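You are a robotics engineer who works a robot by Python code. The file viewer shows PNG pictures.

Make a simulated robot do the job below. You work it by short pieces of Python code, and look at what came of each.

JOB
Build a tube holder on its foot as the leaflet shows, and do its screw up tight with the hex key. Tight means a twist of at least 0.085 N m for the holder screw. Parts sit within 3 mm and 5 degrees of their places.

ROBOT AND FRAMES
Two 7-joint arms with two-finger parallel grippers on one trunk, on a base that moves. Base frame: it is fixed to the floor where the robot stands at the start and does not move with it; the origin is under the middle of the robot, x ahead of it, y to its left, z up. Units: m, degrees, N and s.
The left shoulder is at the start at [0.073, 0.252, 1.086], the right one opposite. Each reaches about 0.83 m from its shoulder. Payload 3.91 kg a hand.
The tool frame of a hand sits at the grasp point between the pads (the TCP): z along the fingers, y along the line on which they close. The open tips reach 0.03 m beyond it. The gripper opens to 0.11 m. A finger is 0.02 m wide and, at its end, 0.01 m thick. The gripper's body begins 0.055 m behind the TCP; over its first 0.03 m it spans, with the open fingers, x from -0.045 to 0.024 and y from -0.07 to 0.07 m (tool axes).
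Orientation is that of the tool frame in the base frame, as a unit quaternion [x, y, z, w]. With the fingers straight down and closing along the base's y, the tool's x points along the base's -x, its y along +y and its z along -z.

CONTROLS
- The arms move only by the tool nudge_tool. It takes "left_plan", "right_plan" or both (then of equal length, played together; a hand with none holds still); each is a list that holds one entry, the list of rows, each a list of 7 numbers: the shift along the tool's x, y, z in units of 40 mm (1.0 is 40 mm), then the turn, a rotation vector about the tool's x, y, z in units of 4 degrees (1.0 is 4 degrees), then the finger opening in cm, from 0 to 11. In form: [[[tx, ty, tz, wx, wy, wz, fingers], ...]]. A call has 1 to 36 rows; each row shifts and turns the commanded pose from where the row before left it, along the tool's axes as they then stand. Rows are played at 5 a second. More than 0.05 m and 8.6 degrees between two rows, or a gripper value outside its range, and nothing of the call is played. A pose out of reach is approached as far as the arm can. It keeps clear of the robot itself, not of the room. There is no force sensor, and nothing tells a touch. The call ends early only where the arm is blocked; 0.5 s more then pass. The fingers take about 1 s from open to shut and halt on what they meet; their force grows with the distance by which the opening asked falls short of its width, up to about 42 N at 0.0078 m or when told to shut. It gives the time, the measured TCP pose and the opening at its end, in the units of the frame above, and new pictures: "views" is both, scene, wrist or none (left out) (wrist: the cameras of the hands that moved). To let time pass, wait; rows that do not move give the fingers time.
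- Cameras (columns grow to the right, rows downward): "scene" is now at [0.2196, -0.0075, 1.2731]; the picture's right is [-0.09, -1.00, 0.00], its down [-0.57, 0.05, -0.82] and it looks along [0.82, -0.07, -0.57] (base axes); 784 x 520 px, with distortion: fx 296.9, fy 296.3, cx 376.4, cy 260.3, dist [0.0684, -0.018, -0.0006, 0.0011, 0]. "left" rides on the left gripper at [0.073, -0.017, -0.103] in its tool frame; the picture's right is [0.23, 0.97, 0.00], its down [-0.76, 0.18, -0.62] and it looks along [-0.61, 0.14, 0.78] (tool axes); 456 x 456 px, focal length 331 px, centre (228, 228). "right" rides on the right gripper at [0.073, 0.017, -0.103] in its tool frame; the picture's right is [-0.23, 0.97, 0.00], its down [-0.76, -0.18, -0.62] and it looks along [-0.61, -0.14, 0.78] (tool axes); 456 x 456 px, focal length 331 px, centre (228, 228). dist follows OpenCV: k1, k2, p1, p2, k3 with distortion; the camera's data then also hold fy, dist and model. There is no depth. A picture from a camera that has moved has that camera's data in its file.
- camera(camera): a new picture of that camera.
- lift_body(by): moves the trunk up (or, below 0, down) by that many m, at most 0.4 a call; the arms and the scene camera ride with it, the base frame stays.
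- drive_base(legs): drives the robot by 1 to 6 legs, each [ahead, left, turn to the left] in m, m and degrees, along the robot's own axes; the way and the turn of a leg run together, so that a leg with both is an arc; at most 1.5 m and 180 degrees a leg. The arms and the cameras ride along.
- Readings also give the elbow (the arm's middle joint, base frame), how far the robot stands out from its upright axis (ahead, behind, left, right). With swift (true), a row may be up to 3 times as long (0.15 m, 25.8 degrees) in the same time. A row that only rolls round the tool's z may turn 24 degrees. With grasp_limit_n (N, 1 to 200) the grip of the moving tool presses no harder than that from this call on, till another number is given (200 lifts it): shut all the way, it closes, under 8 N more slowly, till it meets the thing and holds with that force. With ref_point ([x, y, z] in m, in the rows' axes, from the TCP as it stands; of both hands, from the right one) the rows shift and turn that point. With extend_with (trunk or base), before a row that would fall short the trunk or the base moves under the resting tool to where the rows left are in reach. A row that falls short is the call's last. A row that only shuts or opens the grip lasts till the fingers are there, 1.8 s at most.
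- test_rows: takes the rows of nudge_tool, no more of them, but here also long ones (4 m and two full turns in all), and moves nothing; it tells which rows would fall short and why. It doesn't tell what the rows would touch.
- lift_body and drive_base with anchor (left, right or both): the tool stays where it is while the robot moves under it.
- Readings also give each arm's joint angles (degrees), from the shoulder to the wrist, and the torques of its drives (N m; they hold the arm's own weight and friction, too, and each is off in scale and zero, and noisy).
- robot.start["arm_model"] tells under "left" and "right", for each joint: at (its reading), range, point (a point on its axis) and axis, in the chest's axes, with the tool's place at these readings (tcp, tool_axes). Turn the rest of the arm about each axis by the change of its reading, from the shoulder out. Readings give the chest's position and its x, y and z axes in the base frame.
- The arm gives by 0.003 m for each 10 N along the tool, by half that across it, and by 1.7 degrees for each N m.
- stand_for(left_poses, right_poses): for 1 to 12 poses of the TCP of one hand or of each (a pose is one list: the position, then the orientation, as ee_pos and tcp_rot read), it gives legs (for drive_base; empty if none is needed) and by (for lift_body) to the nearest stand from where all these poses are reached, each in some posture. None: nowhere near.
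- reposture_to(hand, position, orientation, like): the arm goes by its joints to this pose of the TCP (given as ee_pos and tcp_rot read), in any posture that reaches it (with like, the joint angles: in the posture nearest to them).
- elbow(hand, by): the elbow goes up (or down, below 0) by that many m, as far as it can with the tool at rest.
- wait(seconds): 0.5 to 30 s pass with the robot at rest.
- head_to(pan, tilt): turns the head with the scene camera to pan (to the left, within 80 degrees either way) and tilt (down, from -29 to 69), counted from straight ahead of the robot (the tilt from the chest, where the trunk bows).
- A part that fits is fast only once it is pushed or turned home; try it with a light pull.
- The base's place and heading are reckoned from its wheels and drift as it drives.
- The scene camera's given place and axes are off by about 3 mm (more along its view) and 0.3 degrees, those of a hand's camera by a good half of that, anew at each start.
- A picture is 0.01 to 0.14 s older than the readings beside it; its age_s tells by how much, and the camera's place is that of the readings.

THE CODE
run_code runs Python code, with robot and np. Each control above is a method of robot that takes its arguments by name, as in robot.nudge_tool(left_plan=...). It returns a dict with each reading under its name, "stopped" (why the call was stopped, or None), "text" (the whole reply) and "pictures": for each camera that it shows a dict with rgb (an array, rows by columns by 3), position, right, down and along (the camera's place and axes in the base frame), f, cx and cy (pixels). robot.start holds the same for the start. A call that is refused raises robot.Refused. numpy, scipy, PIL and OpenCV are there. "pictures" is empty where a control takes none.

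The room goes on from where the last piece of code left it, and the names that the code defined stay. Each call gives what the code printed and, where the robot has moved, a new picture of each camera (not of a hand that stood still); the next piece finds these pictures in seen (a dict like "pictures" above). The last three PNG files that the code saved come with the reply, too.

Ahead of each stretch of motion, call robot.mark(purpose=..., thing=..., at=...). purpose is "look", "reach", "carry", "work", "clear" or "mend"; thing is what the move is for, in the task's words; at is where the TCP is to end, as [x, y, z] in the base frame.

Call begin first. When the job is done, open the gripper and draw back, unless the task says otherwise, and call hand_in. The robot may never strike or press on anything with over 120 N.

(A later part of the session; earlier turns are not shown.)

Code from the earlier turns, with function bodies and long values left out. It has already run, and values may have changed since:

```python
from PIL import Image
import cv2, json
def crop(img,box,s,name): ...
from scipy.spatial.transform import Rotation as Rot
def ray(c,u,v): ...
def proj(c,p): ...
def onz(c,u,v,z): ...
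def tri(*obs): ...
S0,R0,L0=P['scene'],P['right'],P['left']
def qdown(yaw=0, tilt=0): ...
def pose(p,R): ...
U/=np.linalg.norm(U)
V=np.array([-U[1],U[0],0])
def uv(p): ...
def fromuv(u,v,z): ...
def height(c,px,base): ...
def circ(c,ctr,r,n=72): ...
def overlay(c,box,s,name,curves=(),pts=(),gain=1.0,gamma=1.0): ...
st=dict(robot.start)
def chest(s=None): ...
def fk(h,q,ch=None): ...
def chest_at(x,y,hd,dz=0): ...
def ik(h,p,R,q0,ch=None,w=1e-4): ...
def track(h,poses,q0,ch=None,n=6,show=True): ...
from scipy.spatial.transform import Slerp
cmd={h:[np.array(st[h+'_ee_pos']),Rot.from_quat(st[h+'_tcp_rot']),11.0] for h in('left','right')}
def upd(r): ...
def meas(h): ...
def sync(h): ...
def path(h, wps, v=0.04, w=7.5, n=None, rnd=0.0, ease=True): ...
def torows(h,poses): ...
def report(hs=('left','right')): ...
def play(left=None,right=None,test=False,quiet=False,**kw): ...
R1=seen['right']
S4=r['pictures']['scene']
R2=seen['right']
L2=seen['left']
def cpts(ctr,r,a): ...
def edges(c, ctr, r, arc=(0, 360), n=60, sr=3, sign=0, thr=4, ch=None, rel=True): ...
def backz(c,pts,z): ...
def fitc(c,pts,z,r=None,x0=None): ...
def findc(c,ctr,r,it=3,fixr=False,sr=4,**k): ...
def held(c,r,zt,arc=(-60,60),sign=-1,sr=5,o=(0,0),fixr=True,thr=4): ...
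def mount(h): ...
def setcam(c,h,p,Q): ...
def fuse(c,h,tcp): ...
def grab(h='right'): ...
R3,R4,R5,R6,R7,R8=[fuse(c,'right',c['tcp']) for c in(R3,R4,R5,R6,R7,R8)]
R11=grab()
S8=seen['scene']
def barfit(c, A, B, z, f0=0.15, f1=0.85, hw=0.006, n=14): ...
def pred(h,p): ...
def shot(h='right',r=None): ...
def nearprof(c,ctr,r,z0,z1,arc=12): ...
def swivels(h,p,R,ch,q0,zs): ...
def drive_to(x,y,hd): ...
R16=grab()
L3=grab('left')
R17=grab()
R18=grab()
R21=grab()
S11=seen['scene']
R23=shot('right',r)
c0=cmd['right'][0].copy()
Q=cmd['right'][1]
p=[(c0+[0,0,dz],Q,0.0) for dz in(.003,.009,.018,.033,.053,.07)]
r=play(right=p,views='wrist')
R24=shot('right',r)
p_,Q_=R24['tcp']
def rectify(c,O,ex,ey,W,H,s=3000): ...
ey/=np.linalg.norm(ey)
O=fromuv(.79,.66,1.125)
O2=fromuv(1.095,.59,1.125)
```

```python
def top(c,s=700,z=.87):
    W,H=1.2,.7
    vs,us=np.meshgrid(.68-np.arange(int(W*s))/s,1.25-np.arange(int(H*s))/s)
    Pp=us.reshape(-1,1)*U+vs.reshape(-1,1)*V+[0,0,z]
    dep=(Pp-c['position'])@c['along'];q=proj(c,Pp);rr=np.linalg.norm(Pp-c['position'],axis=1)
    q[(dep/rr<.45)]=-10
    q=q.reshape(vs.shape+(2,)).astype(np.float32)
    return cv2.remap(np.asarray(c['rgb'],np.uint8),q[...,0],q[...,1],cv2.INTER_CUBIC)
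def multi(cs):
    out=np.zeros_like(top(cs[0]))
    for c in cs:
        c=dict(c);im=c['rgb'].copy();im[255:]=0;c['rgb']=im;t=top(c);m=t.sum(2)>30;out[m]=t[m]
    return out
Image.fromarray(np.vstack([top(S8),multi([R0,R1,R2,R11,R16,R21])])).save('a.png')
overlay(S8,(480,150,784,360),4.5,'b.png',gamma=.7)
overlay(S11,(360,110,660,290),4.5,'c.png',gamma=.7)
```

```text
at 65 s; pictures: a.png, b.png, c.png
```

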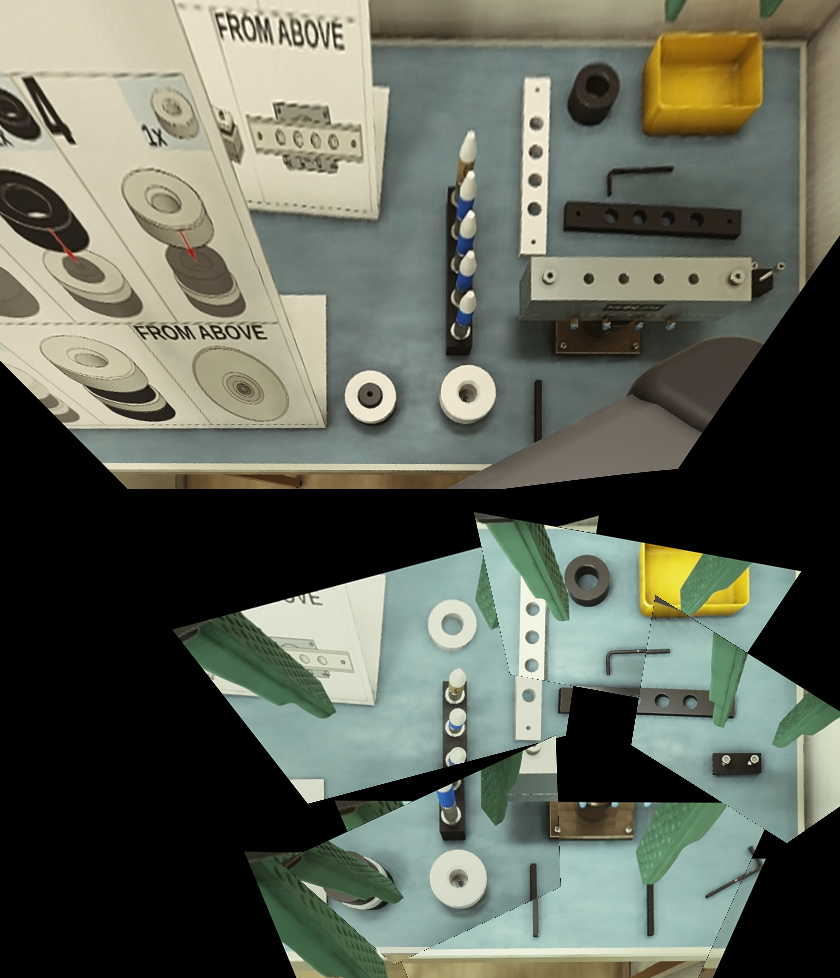

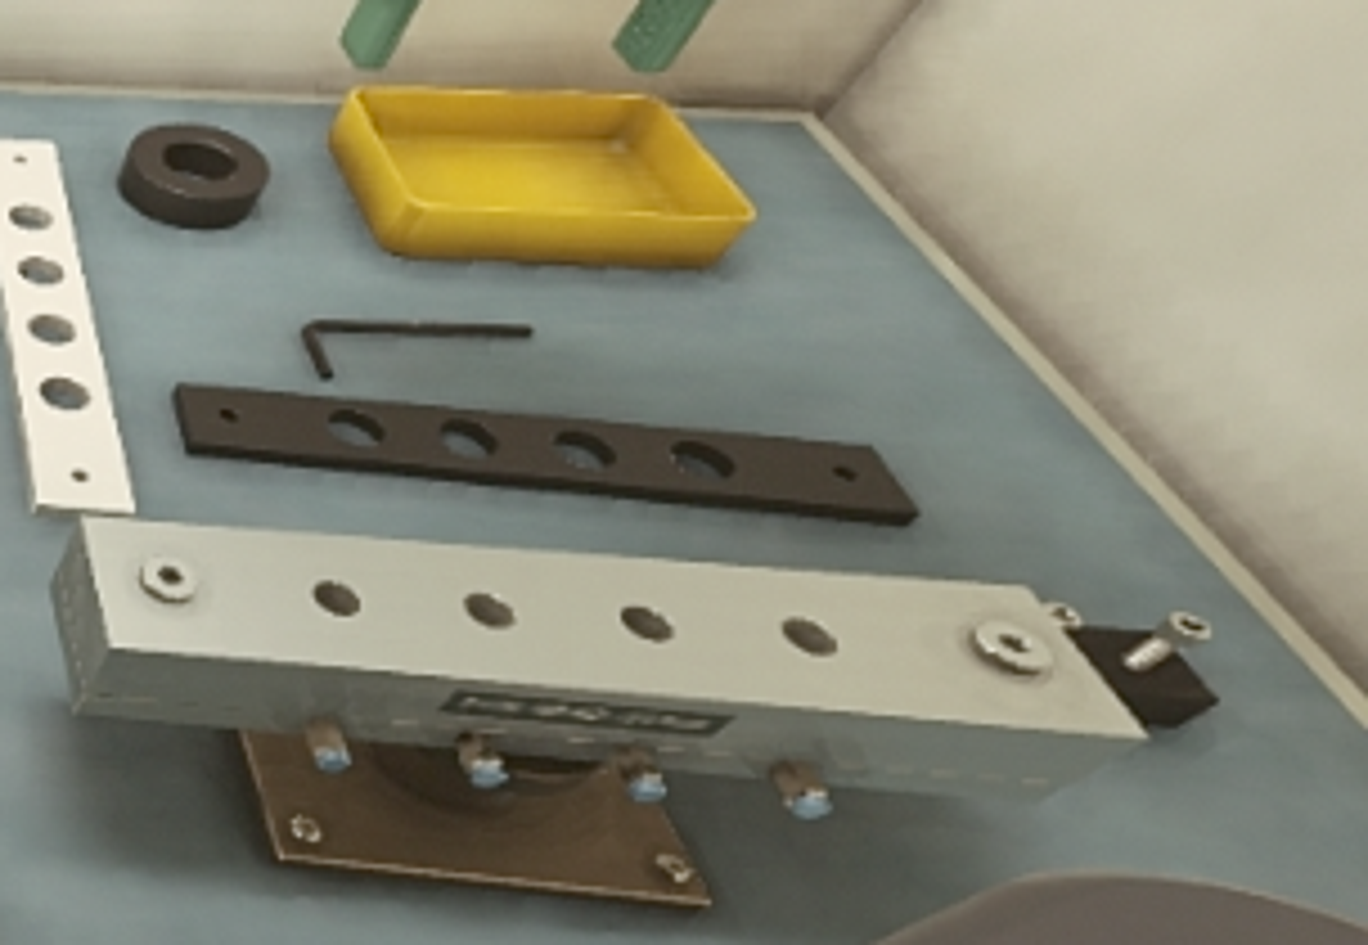

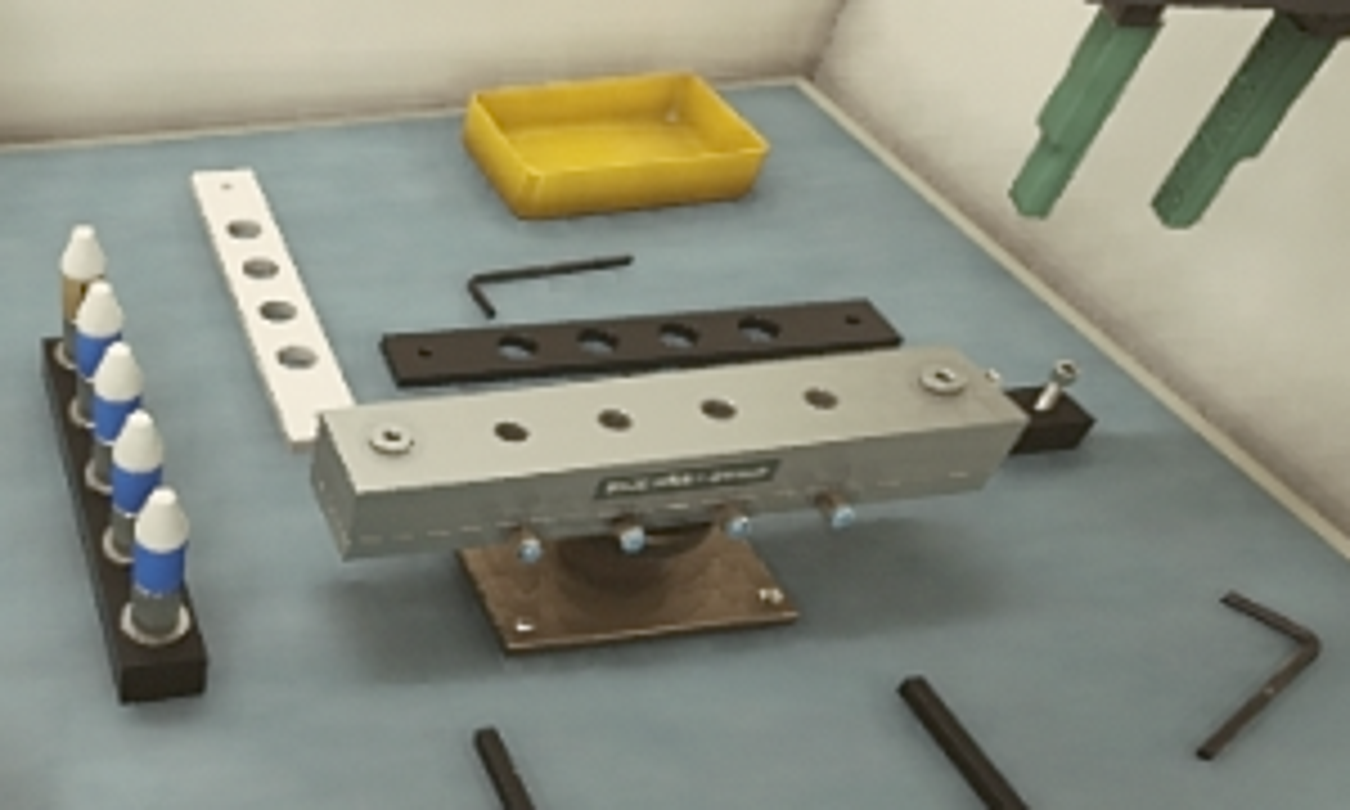

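```python
c0=cmd['right'][0].copy();Q=cmd['right'][1]
robot.mark(purpose="mend",thing="screw that does not lift; look for the holder screw behind the pick head",at=[0.795,-0.385,1.03])
r=play(right=[(c0,Q,2.6)],quiet=True);print(st['right_gripper_width']);assert st['right_gripper_width']>.02
p=path('right',[(c0+[0,0,.085],Q,2.6),(fromuv(.86,-.205,1.035),qdown(-22),5.5)],rnd=.6)
ev=pred('right',p);t=play(right=p,test=True)
if 'every row' in t['text'] and ev[:,0].min()>-.395: r=play(right=p)
```

```text
0.0258
right elbow v -0.387..-0.338 u 0.552..0.594 z min 1.104 err 0.0000 q end [ 135.   56.  -89.   74.  -86.  105. -138.]
8 rows: every row is in reach
right p [ 0.7971 -0.3858  1.0367] dp mm [2.5 1.7 1.7] dR deg [ 0.02  1.28 -0.26] w 0.0546 q [134.2, 54.8, -87.6, 72.3, -86.0, 106.6, -138.8] elbow [0.5125, -0.4521, 1.1449] v -0.330 tq [20.89, -2.85, 8.22, 1.17, 0.15, -0.05, -0.14]
clock 68.2 base [0.2229, 0.0499, 0.5] out [0.62, 0.305, 0.56, 0.571] chest [0.2785, 0.0506, 1.1009] stopped None
at 68 s; pictures: scene, right
```

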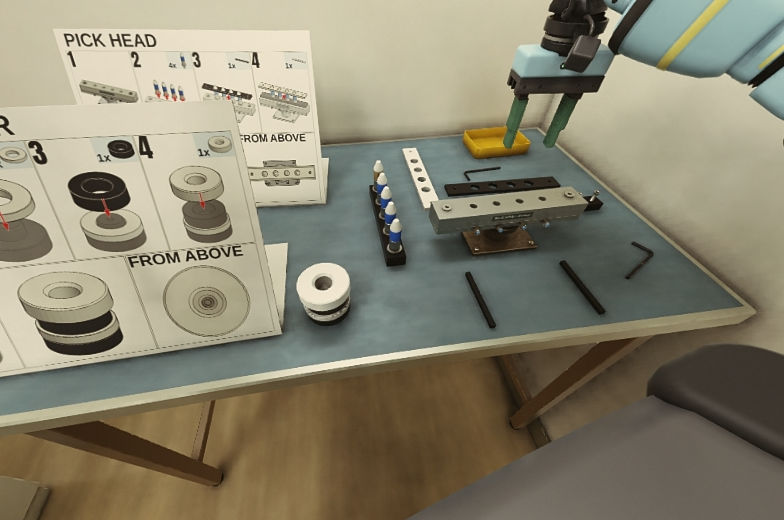

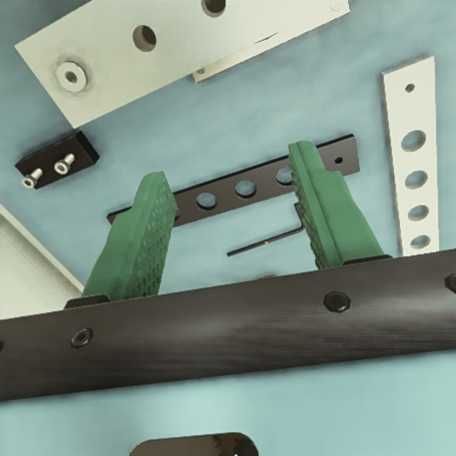

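```python
R25=grab()
overlay(R11,(35,155,235,285),6,'a.png')
overlay(R25,(5,120,115,200),11,'b.png',gamma=.55)
overlay(R23,(120,100,280,240),7,'c.png',gamma=.45)
```

```text
at 68 s; pictures: a.png, b.png, c.png
```

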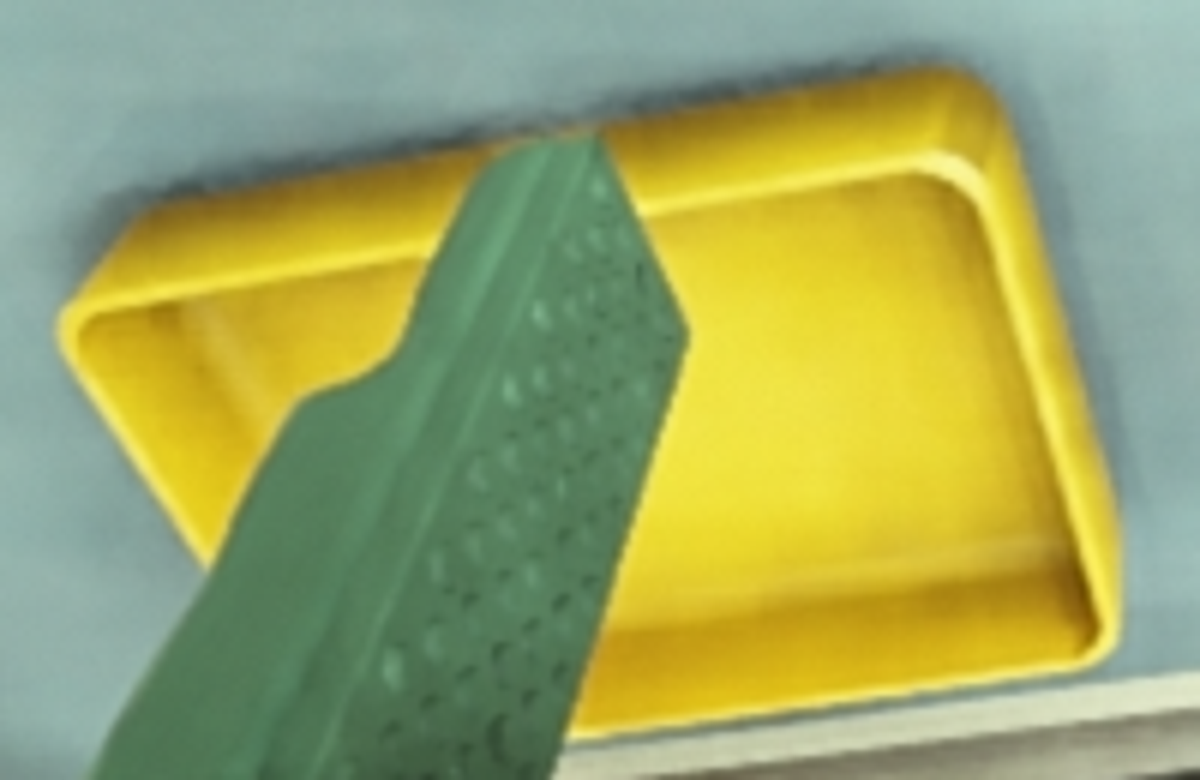

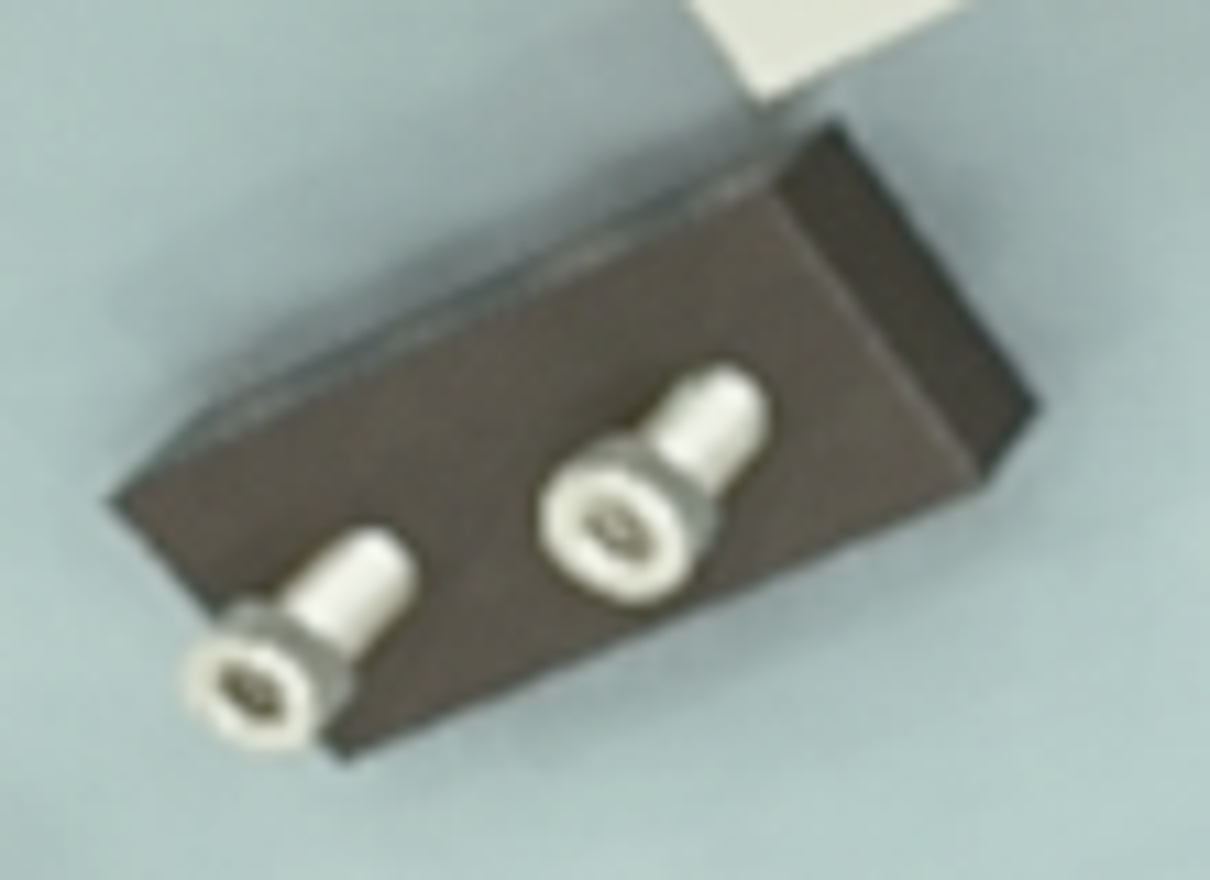

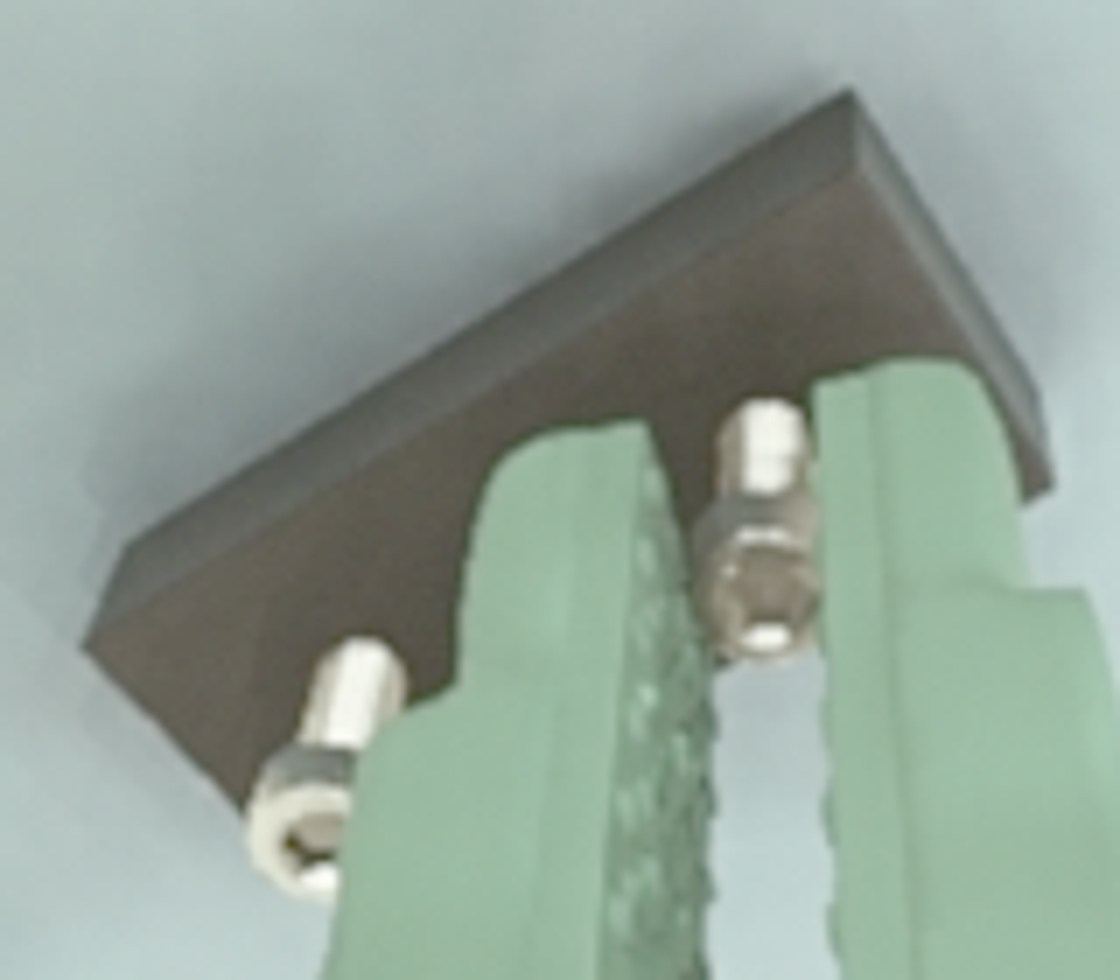

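```python
def tile(c,box,s,gamma=1,gain=1):
    x0,y0,x1,y1=box;src=(255*np.clip(gain*np.asarray(c['rgb'],float)/255,0,1)**gamma).astype(np.uint8)
    return np.array(Image.fromarray(src[y0:y1,x0:x1]).resize((int((x1-x0)*s),int((y1-y0)*s)),Image.BICUBIC))
a=np.hstack([tile(R16,(198,96,248,146),12,.7),tile(R17,(195,168,265,238),600/70+.001,.6)[:600,:600]])
b=np.hstack([tile(R18,(195,168,265,238),600/70+.001,.5)[:600,:600],tile(S8,(437,355,467,385),20,.7)])
Image.fromarray(np.vstack([a,b])).save('a.png')
```

```text
at 68 s; pictures: a.png
```

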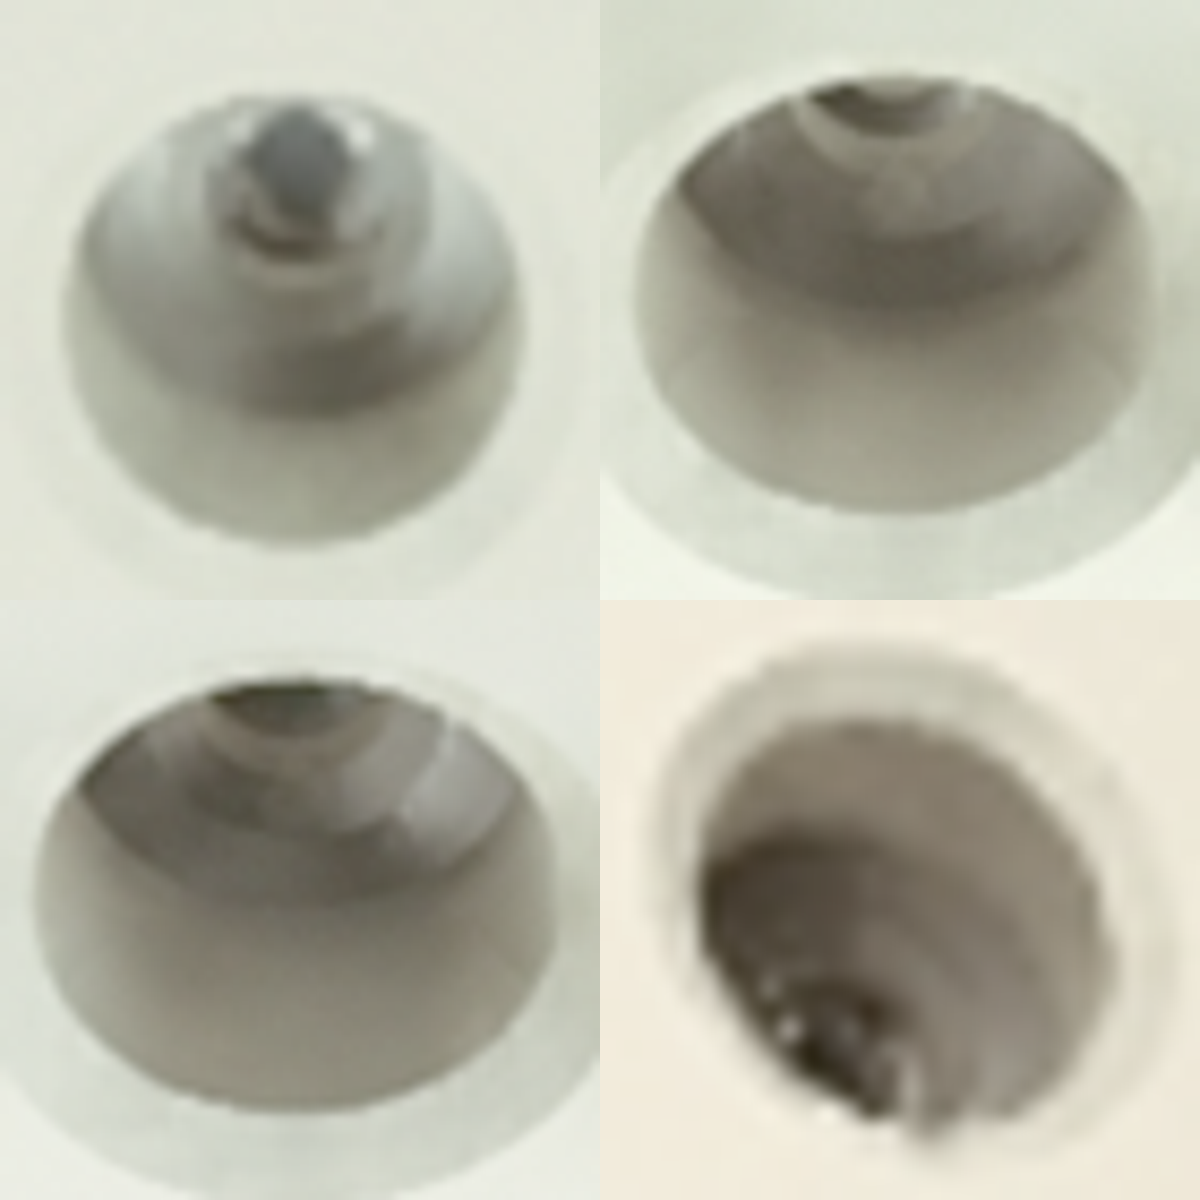

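```python
def resync(h,bias=(0,0,0)):
    c=grab(h);g=cmd[h][2];cmd[h]=[c['tcp'][0],c['tcp'][1],g]
resync('right')
Rl=Rot.from_rotvec(U*np.radians(52))*qdown(-14)
tg=fromuv(.875,-.03,1.06)
cam=setcam({'f':331,'cx':228,'cy':228},'right',tg,Rl)
print(proj(cam,[fromuv(u,v,.87) for u in(.85,.94) for v in(.25,.45,.65)]))
robot.mark(purpose="look",thing="holder screw, between the leaflets",at=[float(x) for x in tg])
p=path('right',[(tg,Rl,10)])
ev=pred('right',p);t=play(right=p,test=True)
if 'every row' in t['text'] and ev[:,0].min()>-.395: r=play(right=p)
```

```text
[[241.6568  14.8824]
 [321.4165 -23.7305]
 [372.6082 -48.5133]
 [257.5082  94.8063]
 [326.0059  44.4899]
 [372.0678  10.6543]]
right elbow v -0.331..-0.318 u 0.599..0.613 z min 1.091 err 0.0000 q end [ 118.   52.  -70.   74.  -54.   76. -144.]
9 rows: every row is in reach
right p [ 0.8486 -0.2227  1.0599] dp mm [ 1.2 -2.7 -0.1] dR deg [ 0.3  -0.3   0.19] w 0.0995 q [117.0, 52.2, -69.0, 73.5, -54.5, 76.2, -144.2] elbow [0.5271, -0.4451, 1.0893] v -0.319 tq [22.26, 0.89, 8.82, 1.91, 0.83, -0.55, -0.1]
clock 70.8 base [0.2229, 0.0499, 0.5] out [0.656, 0.305, 0.561, 0.57] chest [0.2785, 0.0504, 1.1009] stopped None
at 71 s; pictures: scene, right
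```

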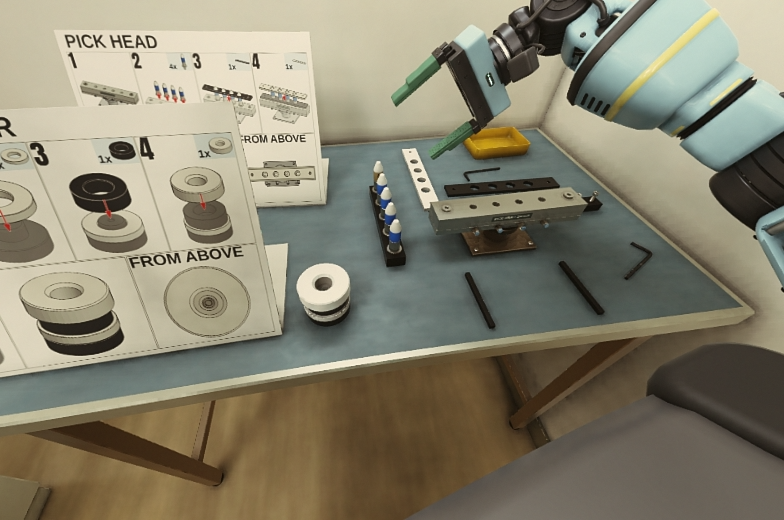

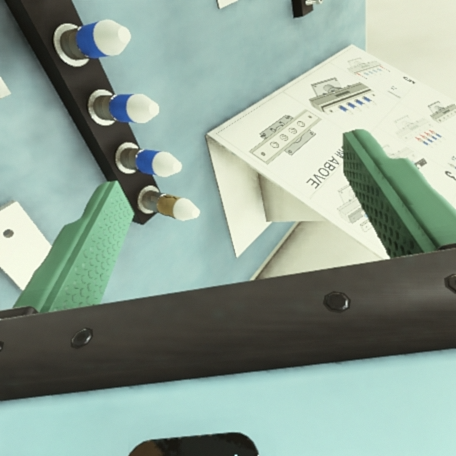

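```python
R26=grab()
overlay(R26,(270,0,350,45),14,'a.png',gamma=.7)
for nm,px,z in(('blk',(294,18),.86),('blk top',(303,16),.876),('blk',(312,10),.876),('leaf2 BR',(206,134),.86),('leaf2 BL',(352,45),.86),('leaf2 rear',(237,257),.86),('leaf1 rear R',(220,8),.86),('table left',(366,20),.86)):
    q=onz(R26,*px,z);print(nm,q,uv(q))
print(R26['position'],uv(R26['position']))
overlay(R26,(290,30,456,190),6,'b.png')
```

```text
blk [0.9475 0.18   0.86  ] [0.8855 0.3822 0.86  ]
blk top [0.9458 0.177  0.876 ] [0.8844 0.3789 0.876 ]
blk [0.9509 0.204  0.876 ] [0.8836 0.4064 0.876 ]
leaf2 BR [ 0.9594 -0.0574  0.86  ] [0.9488 0.1531 0.86  ]
leaf2 BL [1.0853 0.3586 0.86  ] [0.981  0.5866 0.86  ]
leaf2 rear [ 1.1439 -0.1127  0.86  ] [1.141  0.1393 0.86  ]
leaf1 rear R [0.8679 0.0401 0.86  ] [0.8383 0.2283 0.86  ]
table left [1.0772 0.4342 0.86  ] [0.9566 0.6586 0.86  ]
[ 0.7619 -0.276   1.1375] [ 0.8038 -0.1033  1.1375]
at 71 s; pictures: a.png, b.png
```

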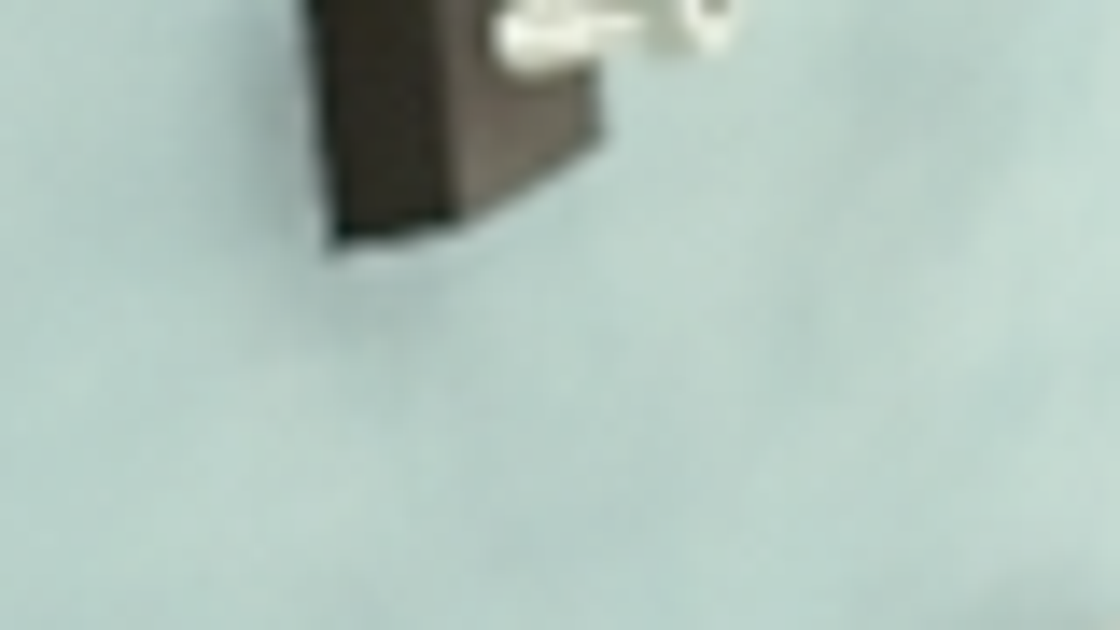

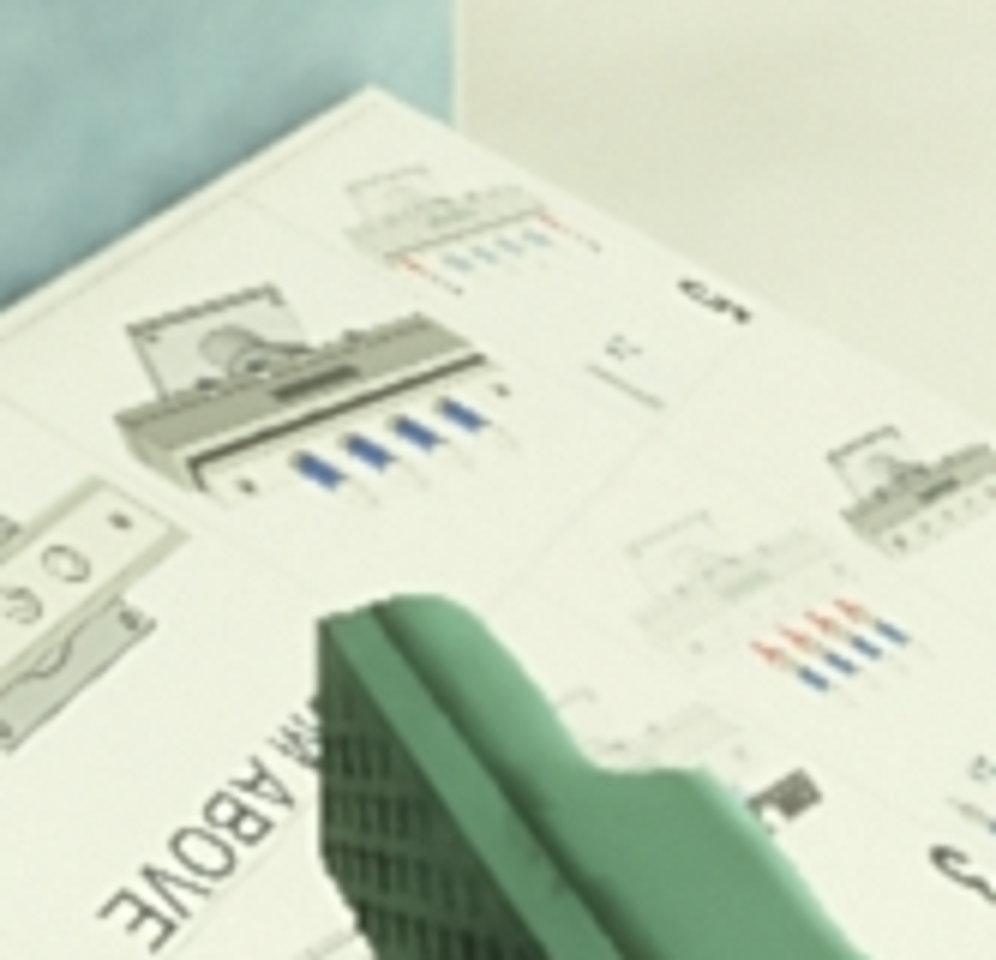

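```python
S12=seen['scene']
for px in((268,221),(262,178)): print('leaf2 brace foot',uv(onz(R26,*px,.862)))
q0=onz(R26,268,221,.862);nrm=onz(R26,352,45,.86)-onz(R26,206,134,.86);nrm/=np.linalg.norm(nrm)
o,d=ray(R26,328,222);print('brace edge',uv(o+d*((q0-o)@nrm)/(d@nrm)))
for px in((437,203),(395,238)): print('leaf1 brace foot',uv(onz(R5,*px,.862)))
print('cable',[uv(onz(L0,*px,0)) for px in((338,0),(350,35),(385,66),(455,98))],[uv(onz(R8,*px,0)) for px in((452,2),(435,50),(440,90),(453,126))])
overlay(R26,(190,110,400,290),5,'b.png',gamma=1.4)
def spheres(h,q,ch=None):
    p,R,pts=fk(h,q,ch);sh,el,wr=pts[1],pts[3],pts[5];S=[]
    for f in(.3,.5,.7):S.append((sh+f*(el-sh),.06))
    S.append((el,.07))
    for f,r_ in((.25,.055),(.45,.068),(.62,.072),(.8,.055)):S.append((el+f*(wr-el),r_))
    S.append((wr,.062));S.append((p+R.apply([0,0,-.13]),.045))
    return S
im=np.array(Image.fromarray(S12['rgb']).resize((1568,1040),Image.BICUBIC))
for c_,r_ in spheres('right',st['right_joint angles']):
    d=c_-S12['position'];dn=d/np.linalg.norm(d);a=np.cross(dn,[0,0,1]);a/=np.linalg.norm(a);b=np.cross(dn,a)
    t=np.linspace(0,6.28,60)[:,None];pp=c_+r_*(np.cos(t)*a+np.sin(t)*b)
    if ((pp-S12['position'])@S12['along']/np.linalg.norm(pp-S12['position'],axis=1)).min()<.45: continue
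    for x,y in proj(S12,pp)*2: cv2.circle(im,(int(x),int(y)),1,(255,0,0),-1)
p_,Q_=meas('right')
for x in(-.045,.024):
    for y in(-.07,.07):
        for z in(-.055,-.10):
            u_=proj(S12,p_+Q_.apply([x,y,z]))[0]*2;cv2.circle(im,(int(u_[0]),int(u_[1])),3,(0,0,255),-1)
Image.fromarray(im[0:600,700:]).save('a.png')
```

```text
leaf2 brace foot [1.1376 0.2257 0.862 ]
leaf2 brace foot [1.0603 0.2341 0.862 ]
brace edge [1.1119 0.2276 0.966 ]
leaf1 brace foot [0.7112 0.3061 0.862 ]
leaf1 brace foot [0.7555 0.3071 0.862 ]
cable [array([0.3396, 0.5958, 0.    ]), array([0.4001, 0.6915, 0.    ]), array([ 0.4227,  0.8628, -0.    ]), array([0.3939, 1.1732, 0.    ])] [array([0.2586, 0.5359, 0.    ]), array([0.3471, 0.6024, 0.    ]), array([0.3976, 0.7121, 0.    ]), array([0.4332, 0.8468, 0.    ])]
at 71 s; pictures: b.png, a.png
```

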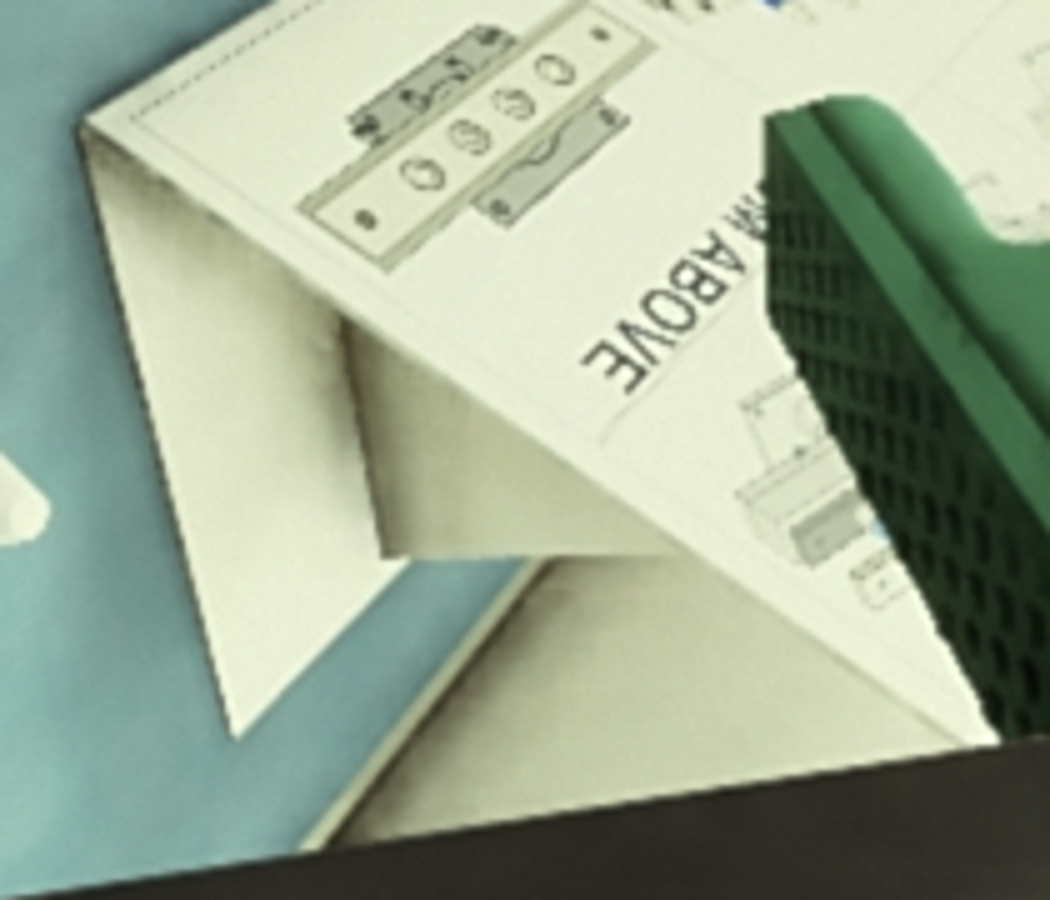

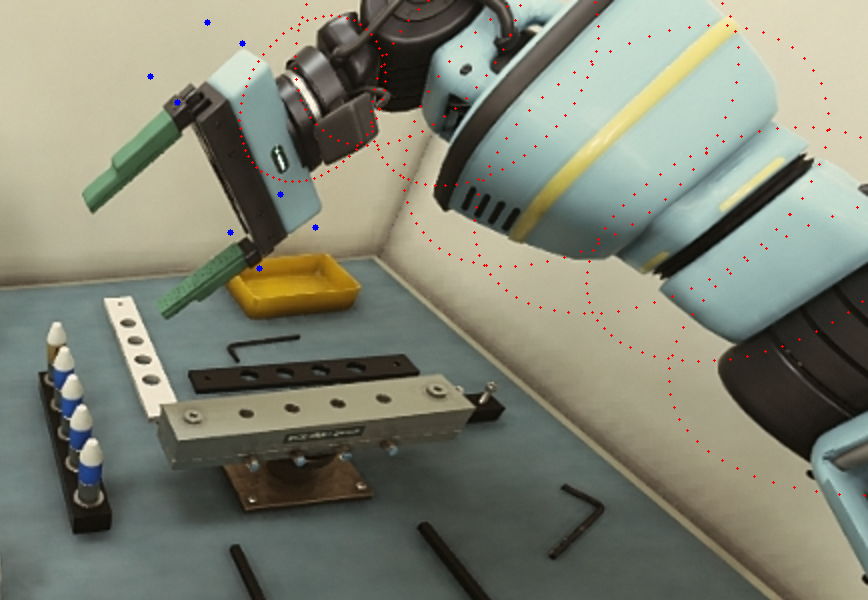

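```python
from scipy.spatial import cKDTree
def quad(a,b,c,n=.008):
    a,b,c=[fromuv(*x) for x in(a,b,c)]
    s=np.linspace(0,1,int(np.linalg.norm(b-a)/n)+2);t=np.linspace(0,1,int(np.linalg.norm(c-a)/n)+2)
    S_,T_=np.meshgrid(s,t);return a+S_.reshape(-1,1)*(b-a)+T_.reshape(-1,1)*(c-a),S_.ravel(),T_.ravel()
def tria(a,b,c):
    P_,s,t=quad(a,b,c);return P_[s+t<=1.0001]
OB={'card1':quad((.646,.222,.86),(.646,.655,.86),(.793,.222,1.127))[0],
    'brace':np.vstack([tria((.834,v,.86),(.65,v,.86),(.775,v,1.097)) for v in(.307,.57)]),
    'card2':quad((.949,.151,.86),(.981,.587,.86),(1.095,.140,1.127))[0],
    'nozz':np.vstack([quad((.79,v,.86),(.975,v,.86),(.79,v,.943))[0] for v in(.018,.04)]),
    'pick':quad((.76,-.295,.953),(.81,-.295,.953),(.76,-.04,.953))[0],
    'stack':np.vstack([cpts([.703,.001,z],r_,np.linspace(0,6.28,30)) for z,r_ in((.926,.037),(.926,.02),(.905,.037),(.88,.035))])}
def boxd(Pt,lo,hi): return np.linalg.norm(np.maximum(0,np.maximum(np.array(lo)-Pt,Pt-np.array(hi))),axis=1).min()
def handclr(h,p,R,g,obs=None):
    s=1 if h=='right' else -1;out={}
    for k,O_ in (obs or OB).items():
        Pt=R.inv().apply(O_-p)
        out[k]=min(boxd(Pt,[-.045,-.066,-.10],[.024,.066,-.055]),boxd(Pt,[-.012,-g/200-.018,-.055],[.012,g/200+.018,.03]),boxd(Pt,[.03,.02*s-.025,-.14],[.10,.02*s+.025,-.088]))
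    return out
def clr(h,q,g,ch=None,obs=None):
    p,R,_=fk(h,q,ch);hc=handclr(h,p,R,g,obs);S=spheres(h,q,ch);out={}
    for k,O_ in (obs or OB).items(): out[k]=(hc[k],min(np.linalg.norm(O_-c_,axis=1).min()-r_ for c_,r_ in S))
    return out
def lean(az,th,top=True):
    # fingers point toward heading az, th from straight down; camera on top or underneath
    R=qdown(az,th)
    return R*Rot.from_euler('z',180,degrees=True) if top else R
SC=fromuv(.868,.393,.895)
res=[]
for vb in(.05,.15,.22):
  for hd in(15,):
    b=fromuv(.32,vb,0);ch=chest_at(b[0],b[1],hd)
    for th in(30,40,50,60):
      for az in(70,80,90,100,110):
        R=lean(az,th);p=SC-R.apply([-.004,0,.025])
        q,e=ik('right',p,R,np.array([120,20,-90,80,-88,50,0.]),ch,w=1e-3)
        if e>.002: continue
        c_=clr('right',q,2.5,ch);m=min(min(x) for x in c_.values())
        res.append((m,vb,hd,th,az,np.round(q),{k:np.round(x,3) for k,x in c_.items() if min(x)<m+.012}))
for vb in(.05,.15,.22):
    for x in sorted([r_ for r_ in res if r_[1]==vb],key=lambda t:-t[0])[:6]:print(x)
```

```text
(np.float64(0.02979641985943464), 0.05, 15, 40, 110, array([113.,   7., -77.,  50., -71.,  71., -58.]), {'brace': array([0.03 , 0.076]), 'card2': array([0.03 , 0.051]), 'nozz': array([0.224, 0.035]), 'pick': array([0.31 , 0.033])})
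(np.float64(0.02606900587207625), 0.05, 15, 30, 110, array([117.,   3., -82.,  47., -74.,  75., -54.]), {'card1': array([0.076, 0.026]), 'brace': array([0.03, 0.07])})
(np.float64(0.019603607685118433), 0.05, 15, 30, 100, array([118.,   7., -85.,  56., -77.,  69., -40.]), {'card1': array([0.077, 0.024]), 'brace': array([0.02 , 0.058])})
(np.float64(0.01841544001007411), 0.05, 15, 40, 100, array([113.,  12., -80.,  61., -74.,  62., -43.]), {'brace': array([0.018, 0.062]), 'pick': array([0.307, 0.028])})
(np.float64(0.006529605569052753), 0.05, 15, 30, 90, array([119.,  10., -88.,  63., -80.,  63., -25.]), {'brace': array([0.007, 0.046])})
(np.float64(0.004817966229781597), 0.05, 15, 40, 90, array([115.,  15., -85.,  69., -80.,  55., -26.]), {'brace': array([0.005, 0.047])})
(np.float64(0.02990473952387198), 0.15, 15, 30, 110, array([117.,  24., -84.,  76., -73.,  72., -47.]), {'card1': array([0.076, 0.04 ]), 'brace': array([0.03, 0.07]), 'card2': array([0.041, 0.077])})
(np.float64(0.026261513845021192), 0.15, 15, 40, 110, array([111.,  27., -78.,  76., -69.,  68., -52.]), {'brace': array([0.03 , 0.076]), 'card2': array([0.03 , 0.051]), 'nozz': array([0.224, 0.032]), 'pick': array([0.31 , 0.026])})
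(np.float64(0.019610187031715878), 0.15, 15, 30, 100, array([118.,  27., -87.,  81., -76.,  66., -34.]), {'brace': array([0.02 , 0.058])})
(np.float64(0.018420834439078982), 0.15, 15, 40, 100, array([113.,  31., -82.,  84., -74.,  60., -39.]), {'brace': array([0.018, 0.062]), 'pick': array([0.307, 0.03 ])})
(np.float64(0.006534126793339325), 0.15, 15, 30, 90, array([120.,  28., -90.,  86., -81.,  61., -19.]), {'brace': array([0.007, 0.046])})
(np.float64(0.004821117109839479), 0.15, 15, 40, 90, array([115.,  33., -86.,  90., -80.,  53., -23.]), {'brace': array([0.005, 0.047])})
(np.float64(0.029907460033147554), 0.22, 15, 30, 110, array([117.,  36., -85.,  88., -72.,  71., -46.]), {'card1': array([0.076, 0.041]), 'brace': array([0.03 , 0.071]), 'card2': array([0.041, 0.077])})
(np.float64(0.027367945279056297), 0.22, 15, 40, 110, array([110.,  39., -79.,  88., -67.,  68., -53.]), {'brace': array([0.03 , 0.076]), 'card2': array([0.03 , 0.051]), 'nozz': array([0.224, 0.033]), 'pick': array([0.31 , 0.027])})
(np.float64(0.019612040842287813), 0.22, 15, 30, 100, array([118.,  39., -87.,  93., -76.,  66., -34.]), {'brace': array([0.02 , 0.058])})
(np.float64(0.018422588875650348), 0.22, 15, 40, 100, array([112.,  43., -82.,  94., -72.,  60., -40.]), {'brace': array([0.018, 0.062])})
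(np.float64(0.006535501990865592), 0.22, 15, 30, 90, array([120.,  40., -90.,  98., -80.,  61., -20.]), {'brace': array([0.007, 0.046])})
(np.float64(0.004822069072044289), 0.22, 15, 40, 90, array([115.,  45., -86., 100., -78.,  53., -25.]), {'brace': array([0.005, 0.047])})
at 71 s; pictures: none, as the robot has not moved
```

```python
def simpath(h,poses,q0,ch=None,obs=None,show=True):
    q=np.array(q0,float);worst={};emax=0;ev=[]
    for p_,R_,g in poses:
        q,e=ik(h,p_,R_,q,ch,w=1e-3);emax=max(emax,e);ev.append(uv(fk(h,q,ch)[2][3]))
        for k,x in clr(h,q,g,ch,obs).items(): worst[k]=np.minimum(worst.get(k,x),x)
    ev=np.array(ev)
    if show:print(h,'err %.4f'%emax,'q',np.round(q),'elbow v %.3f..%.3f zmin %.3f'%(ev[:,1].min(),ev[:,1].max(),ev[:,2].min()),{k:np.round(x,3) for k,x in worst.items() if min(x)<.06})
    return q
def seg(a,b,n=8):
    sl=Slerp([0,1],Rot.concatenate([a[1],b[1]]));return [(a[0]+(b[0]-a[0])*f,sl(f),a[2]+(b[2]-a[2])*f) for f in np.linspace(0,1,n+1)[1:]]
Db=fromuv(.305,.15,0);D=(Db[0],Db[1],15);chD=chest_at(*D);print('D',D)
Rs=lean(110,30);OFFS=np.array([-.004,0,.025])
G=SC-Rs.apply(OFFS)
W0=(fromuv(.90,.12,1.02),Rs,3.);W1=(fromuv(.895,.335,.985),Rs,3.);W2=(G+[0,0,.03],Rs,2.5);W3=(G,Rs,2.5)
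def tostand(W,a,b):
    Ra=Rot.from_euler('z',a[2],degrees=True);Rb=Rot.from_euler('z',b[2],degrees=True);T_=Rb*Ra.inv()
    return (T_.apply(W[0]-[a[0],a[1],0])+[b[0],b[1],0],T_*W[1],W[2])
Bs=st['robot x, y, heading'];WB=tostand(W0,D,Bs);print('entry pose before the drive',WB[0],uv(WB[0]))
q=simpath('right',seg(cmd['right'],WB),st['right_joint angles'])
for f in(.25,.5,.75,1):
    s_=np.array(Bs)+f*(np.array(D)-Bs);ch=chest_at(*s_)
    print(f,{k:np.round(min(x),3) for k,x in clr('right',q,3,ch).items() if min(x)<.08},'L',{k:np.round(min(x),3) for k,x in clr('left',st['left_joint angles'],11,ch).items() if min(x)<.1},uv(fk('left',st['left_joint angles'],ch)[2][3]))
for a,b in((W0,W1),(W1,W2),(W2,W3)): q=simpath('right',seg(a,b),q,chD)
```

```text
D (np.float64(0.3303634822388218), np.float64(0.07990600479963754), 15)
entry pose before the drive [ 0.739  -0.2478  1.02  ] [ 0.7752 -0.0807  1.02  ]
right err 0.0000 q [128.  63. -84.  94. -59.  88. -60.] elbow v -0.364..-0.329 zmin 1.094 {'pick': array([0.034, 0.116])}
0.25 {'nozz': np.float64(0.05), 'pick': np.float64(0.028)} L {} [0.3651 0.6641 1.183 ]
0.5 {'nozz': np.float64(0.037), 'pick': np.float64(0.055)} L {} [0.3544 0.6846 1.183 ]
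0.75 {'nozz': np.float64(0.041)} L {} [0.3433 0.7029 1.183 ]
1 {'card2': np.float64(0.065), 'nozz': np.float64(0.075)} L {} [0.332 0.719 1.183]
right err 0.0000 q [125.  30. -87.  74. -64.  78. -52.] elbow v -0.187..-0.025 zmin 1.113 {'card1': array([0.072, 0.057]), 'brace': array([0.046, 0.108]), 'card2': array([0.049, 0.086])}
right err 0.0000 q [123.  23. -88.  71. -67.  73. -50.] elbow v -0.020..0.016 zmin 1.098 {'card1': array([0.066, 0.025]), 'brace': array([0.036, 0.078]), 'card2': array([0.051, 0.087])}
right err 0.0000 q [120.  24. -89.  72. -68.  70. -51.] elbow v 0.015..0.016 zmin 1.083 {'card1': array([0.067, 0.025]), 'brace': array([0.03 , 0.071]), 'card2': array([0.041, 0.077])}
at 71 s; pictures: none, as the robot has not moved
```

```python
W0=(fromuv(.90,.12,1.04),Rs,3.);WB=tostand(W0,D,Bs)
robot.mark(purpose="reach",thing="holder screw",at=[float(x) for x in W0[0]])
p=path('right',[WB]);t=play(right=p,test=True)
assert 'every row' in t['text']
r=play(right=p)
r=drive_to(*D)
```

```text
12 rows: every row is in reach
right p [ 0.7397 -0.2493  1.0387] dp mm [ 0.7 -1.5 -1.3] dR deg [ 0.13 -0.16 -0.17] w 0.0296 q [129.4, 61.9, -82.1, 92.8, -58.6, 90.2, -59.1] elbow [0.4819, -0.4792, 1.12] v -0.363 tq [17.87, -2.14, 8.51, 0.26, 0.68, -0.33, -0.16]
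clock 73.9 base [0.2228, 0.0499, 0.5] out [0.575, 0.306, 0.56, 0.6] chest [0.2786, 0.0502, 1.0984] stopped None
left p [0.6502 0.4032 1.1117] dp mm [ 4.5 -4.4  0.5] dR deg [-0.02 -0.11 -0.29] w 0.11 q [144.9, 50.8, -78.5, 116.7, -61.9, 108.7, -141.1] elbow [0.471, 0.6277, 1.1879] v 0.715 tq [9.2, -2.4, 8.06, -3.79, -0.07, 0.05, -0.13]
right p [ 0.9049 -0.079   1.0379] dp mm [ 3.8 -5.4 -2.1] dR deg [ 0.11 -0.24 -0.32] w 0.0296 q [129.4, 61.8, -82.1, 92.8, -58.6, 90.2, -59.2] elbow [0.7131, -0.3645, 1.1206] v -0.200 tq [17.98, -1.96, 8.86, 0.21, 0.68, -0.34, -0.15]
clock 75.5 base [0.3255, 0.0803, 15.5] out [0.575, 0.305, 0.56, 0.6] chest [0.3829, 0.0945, 1.0978] stopped None
at 76 s; pictures: scene, right, left
```

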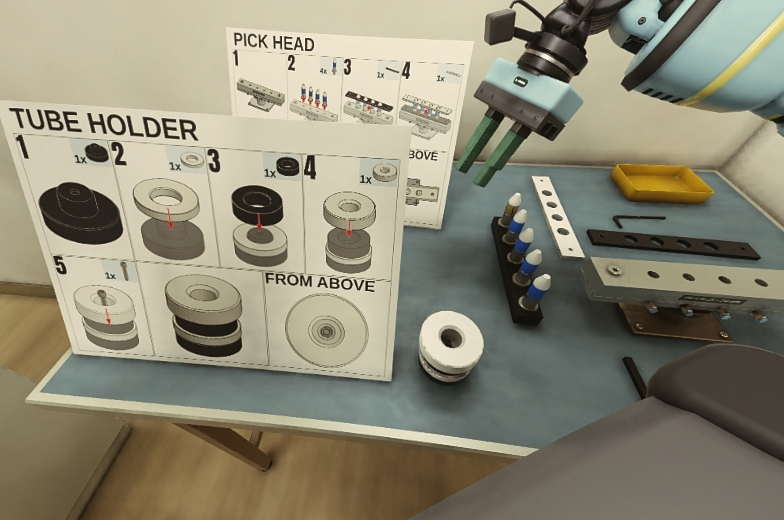

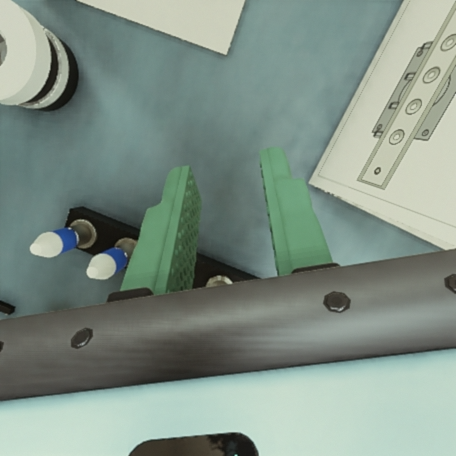

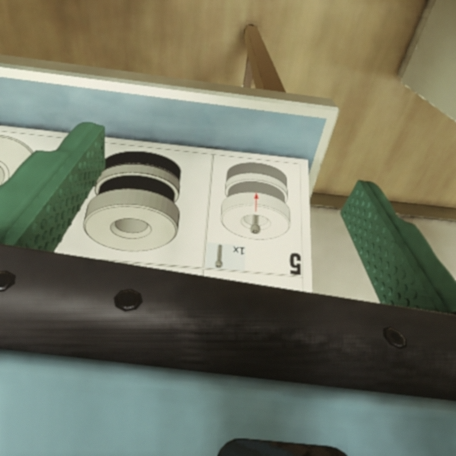

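```python
R27=grab();S13=seen['scene'];resync('right');resync('left')
a=uv(onz(R27,228,54,.862));b=uv(onz(R27,310,184,.862));print(a,b)
print('card1 top corner',uv(tri((S13,410,126),(S12,235.5,101))[0]))
assert np.abs(a[:2]-[.84,.226]).max()<.012 and np.abs(b[:2]-[.949,.152]).max()<.012
W1=(fromuv(.895,.335,.985),Rs,3.)
robot.mark(purpose="reach",thing="holder screw",at=[float(x) for x in W1[0]])
p=path('right',[(fromuv(.905,.24,1.005),Rs,3.),W1],v=.03,rnd=.6)
simpath('right',p,st['right_joint angles']);t=play(right=p,test=True)
if 'every row' in t['text']: r=play(right=p)
```

```text
[0.8396 0.2215 0.862 ] [0.9476 0.1453 0.862 ]
card1 top corner [0.7954 0.2175 1.1248]
right err 0.0000 q [125.  31. -86.  74. -65.  78. -52.] elbow v -0.192..-0.024 zmin 1.112 {'card1': array([0.075, 0.056]), 'brace': array([0.049, 0.108]), 'card2': array([0.046, 0.082])}
9 rows: every row is in reach
right p [0.9476 0.1338 0.9853] dp mm [1.1 2.  0.3] dR deg [ 0.11 -0.24  0.18] w 0.0296 q [124.3, 30.1, -84.8, 72.9, -65.6, 78.6, -52.5] elbow [0.7931, -0.1993, 1.1083] v -0.022 tq [24.51, 0.21, 8.2, 0.98, 0.45, -0.51, -0.11]
clock 77.7 base [0.3258, 0.0804, 15.5] out [0.673, 0.306, 0.56, 0.464] chest [0.3826, 0.0943, 1.0975] stopped None
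at 78 s; pictures: scene, right
```

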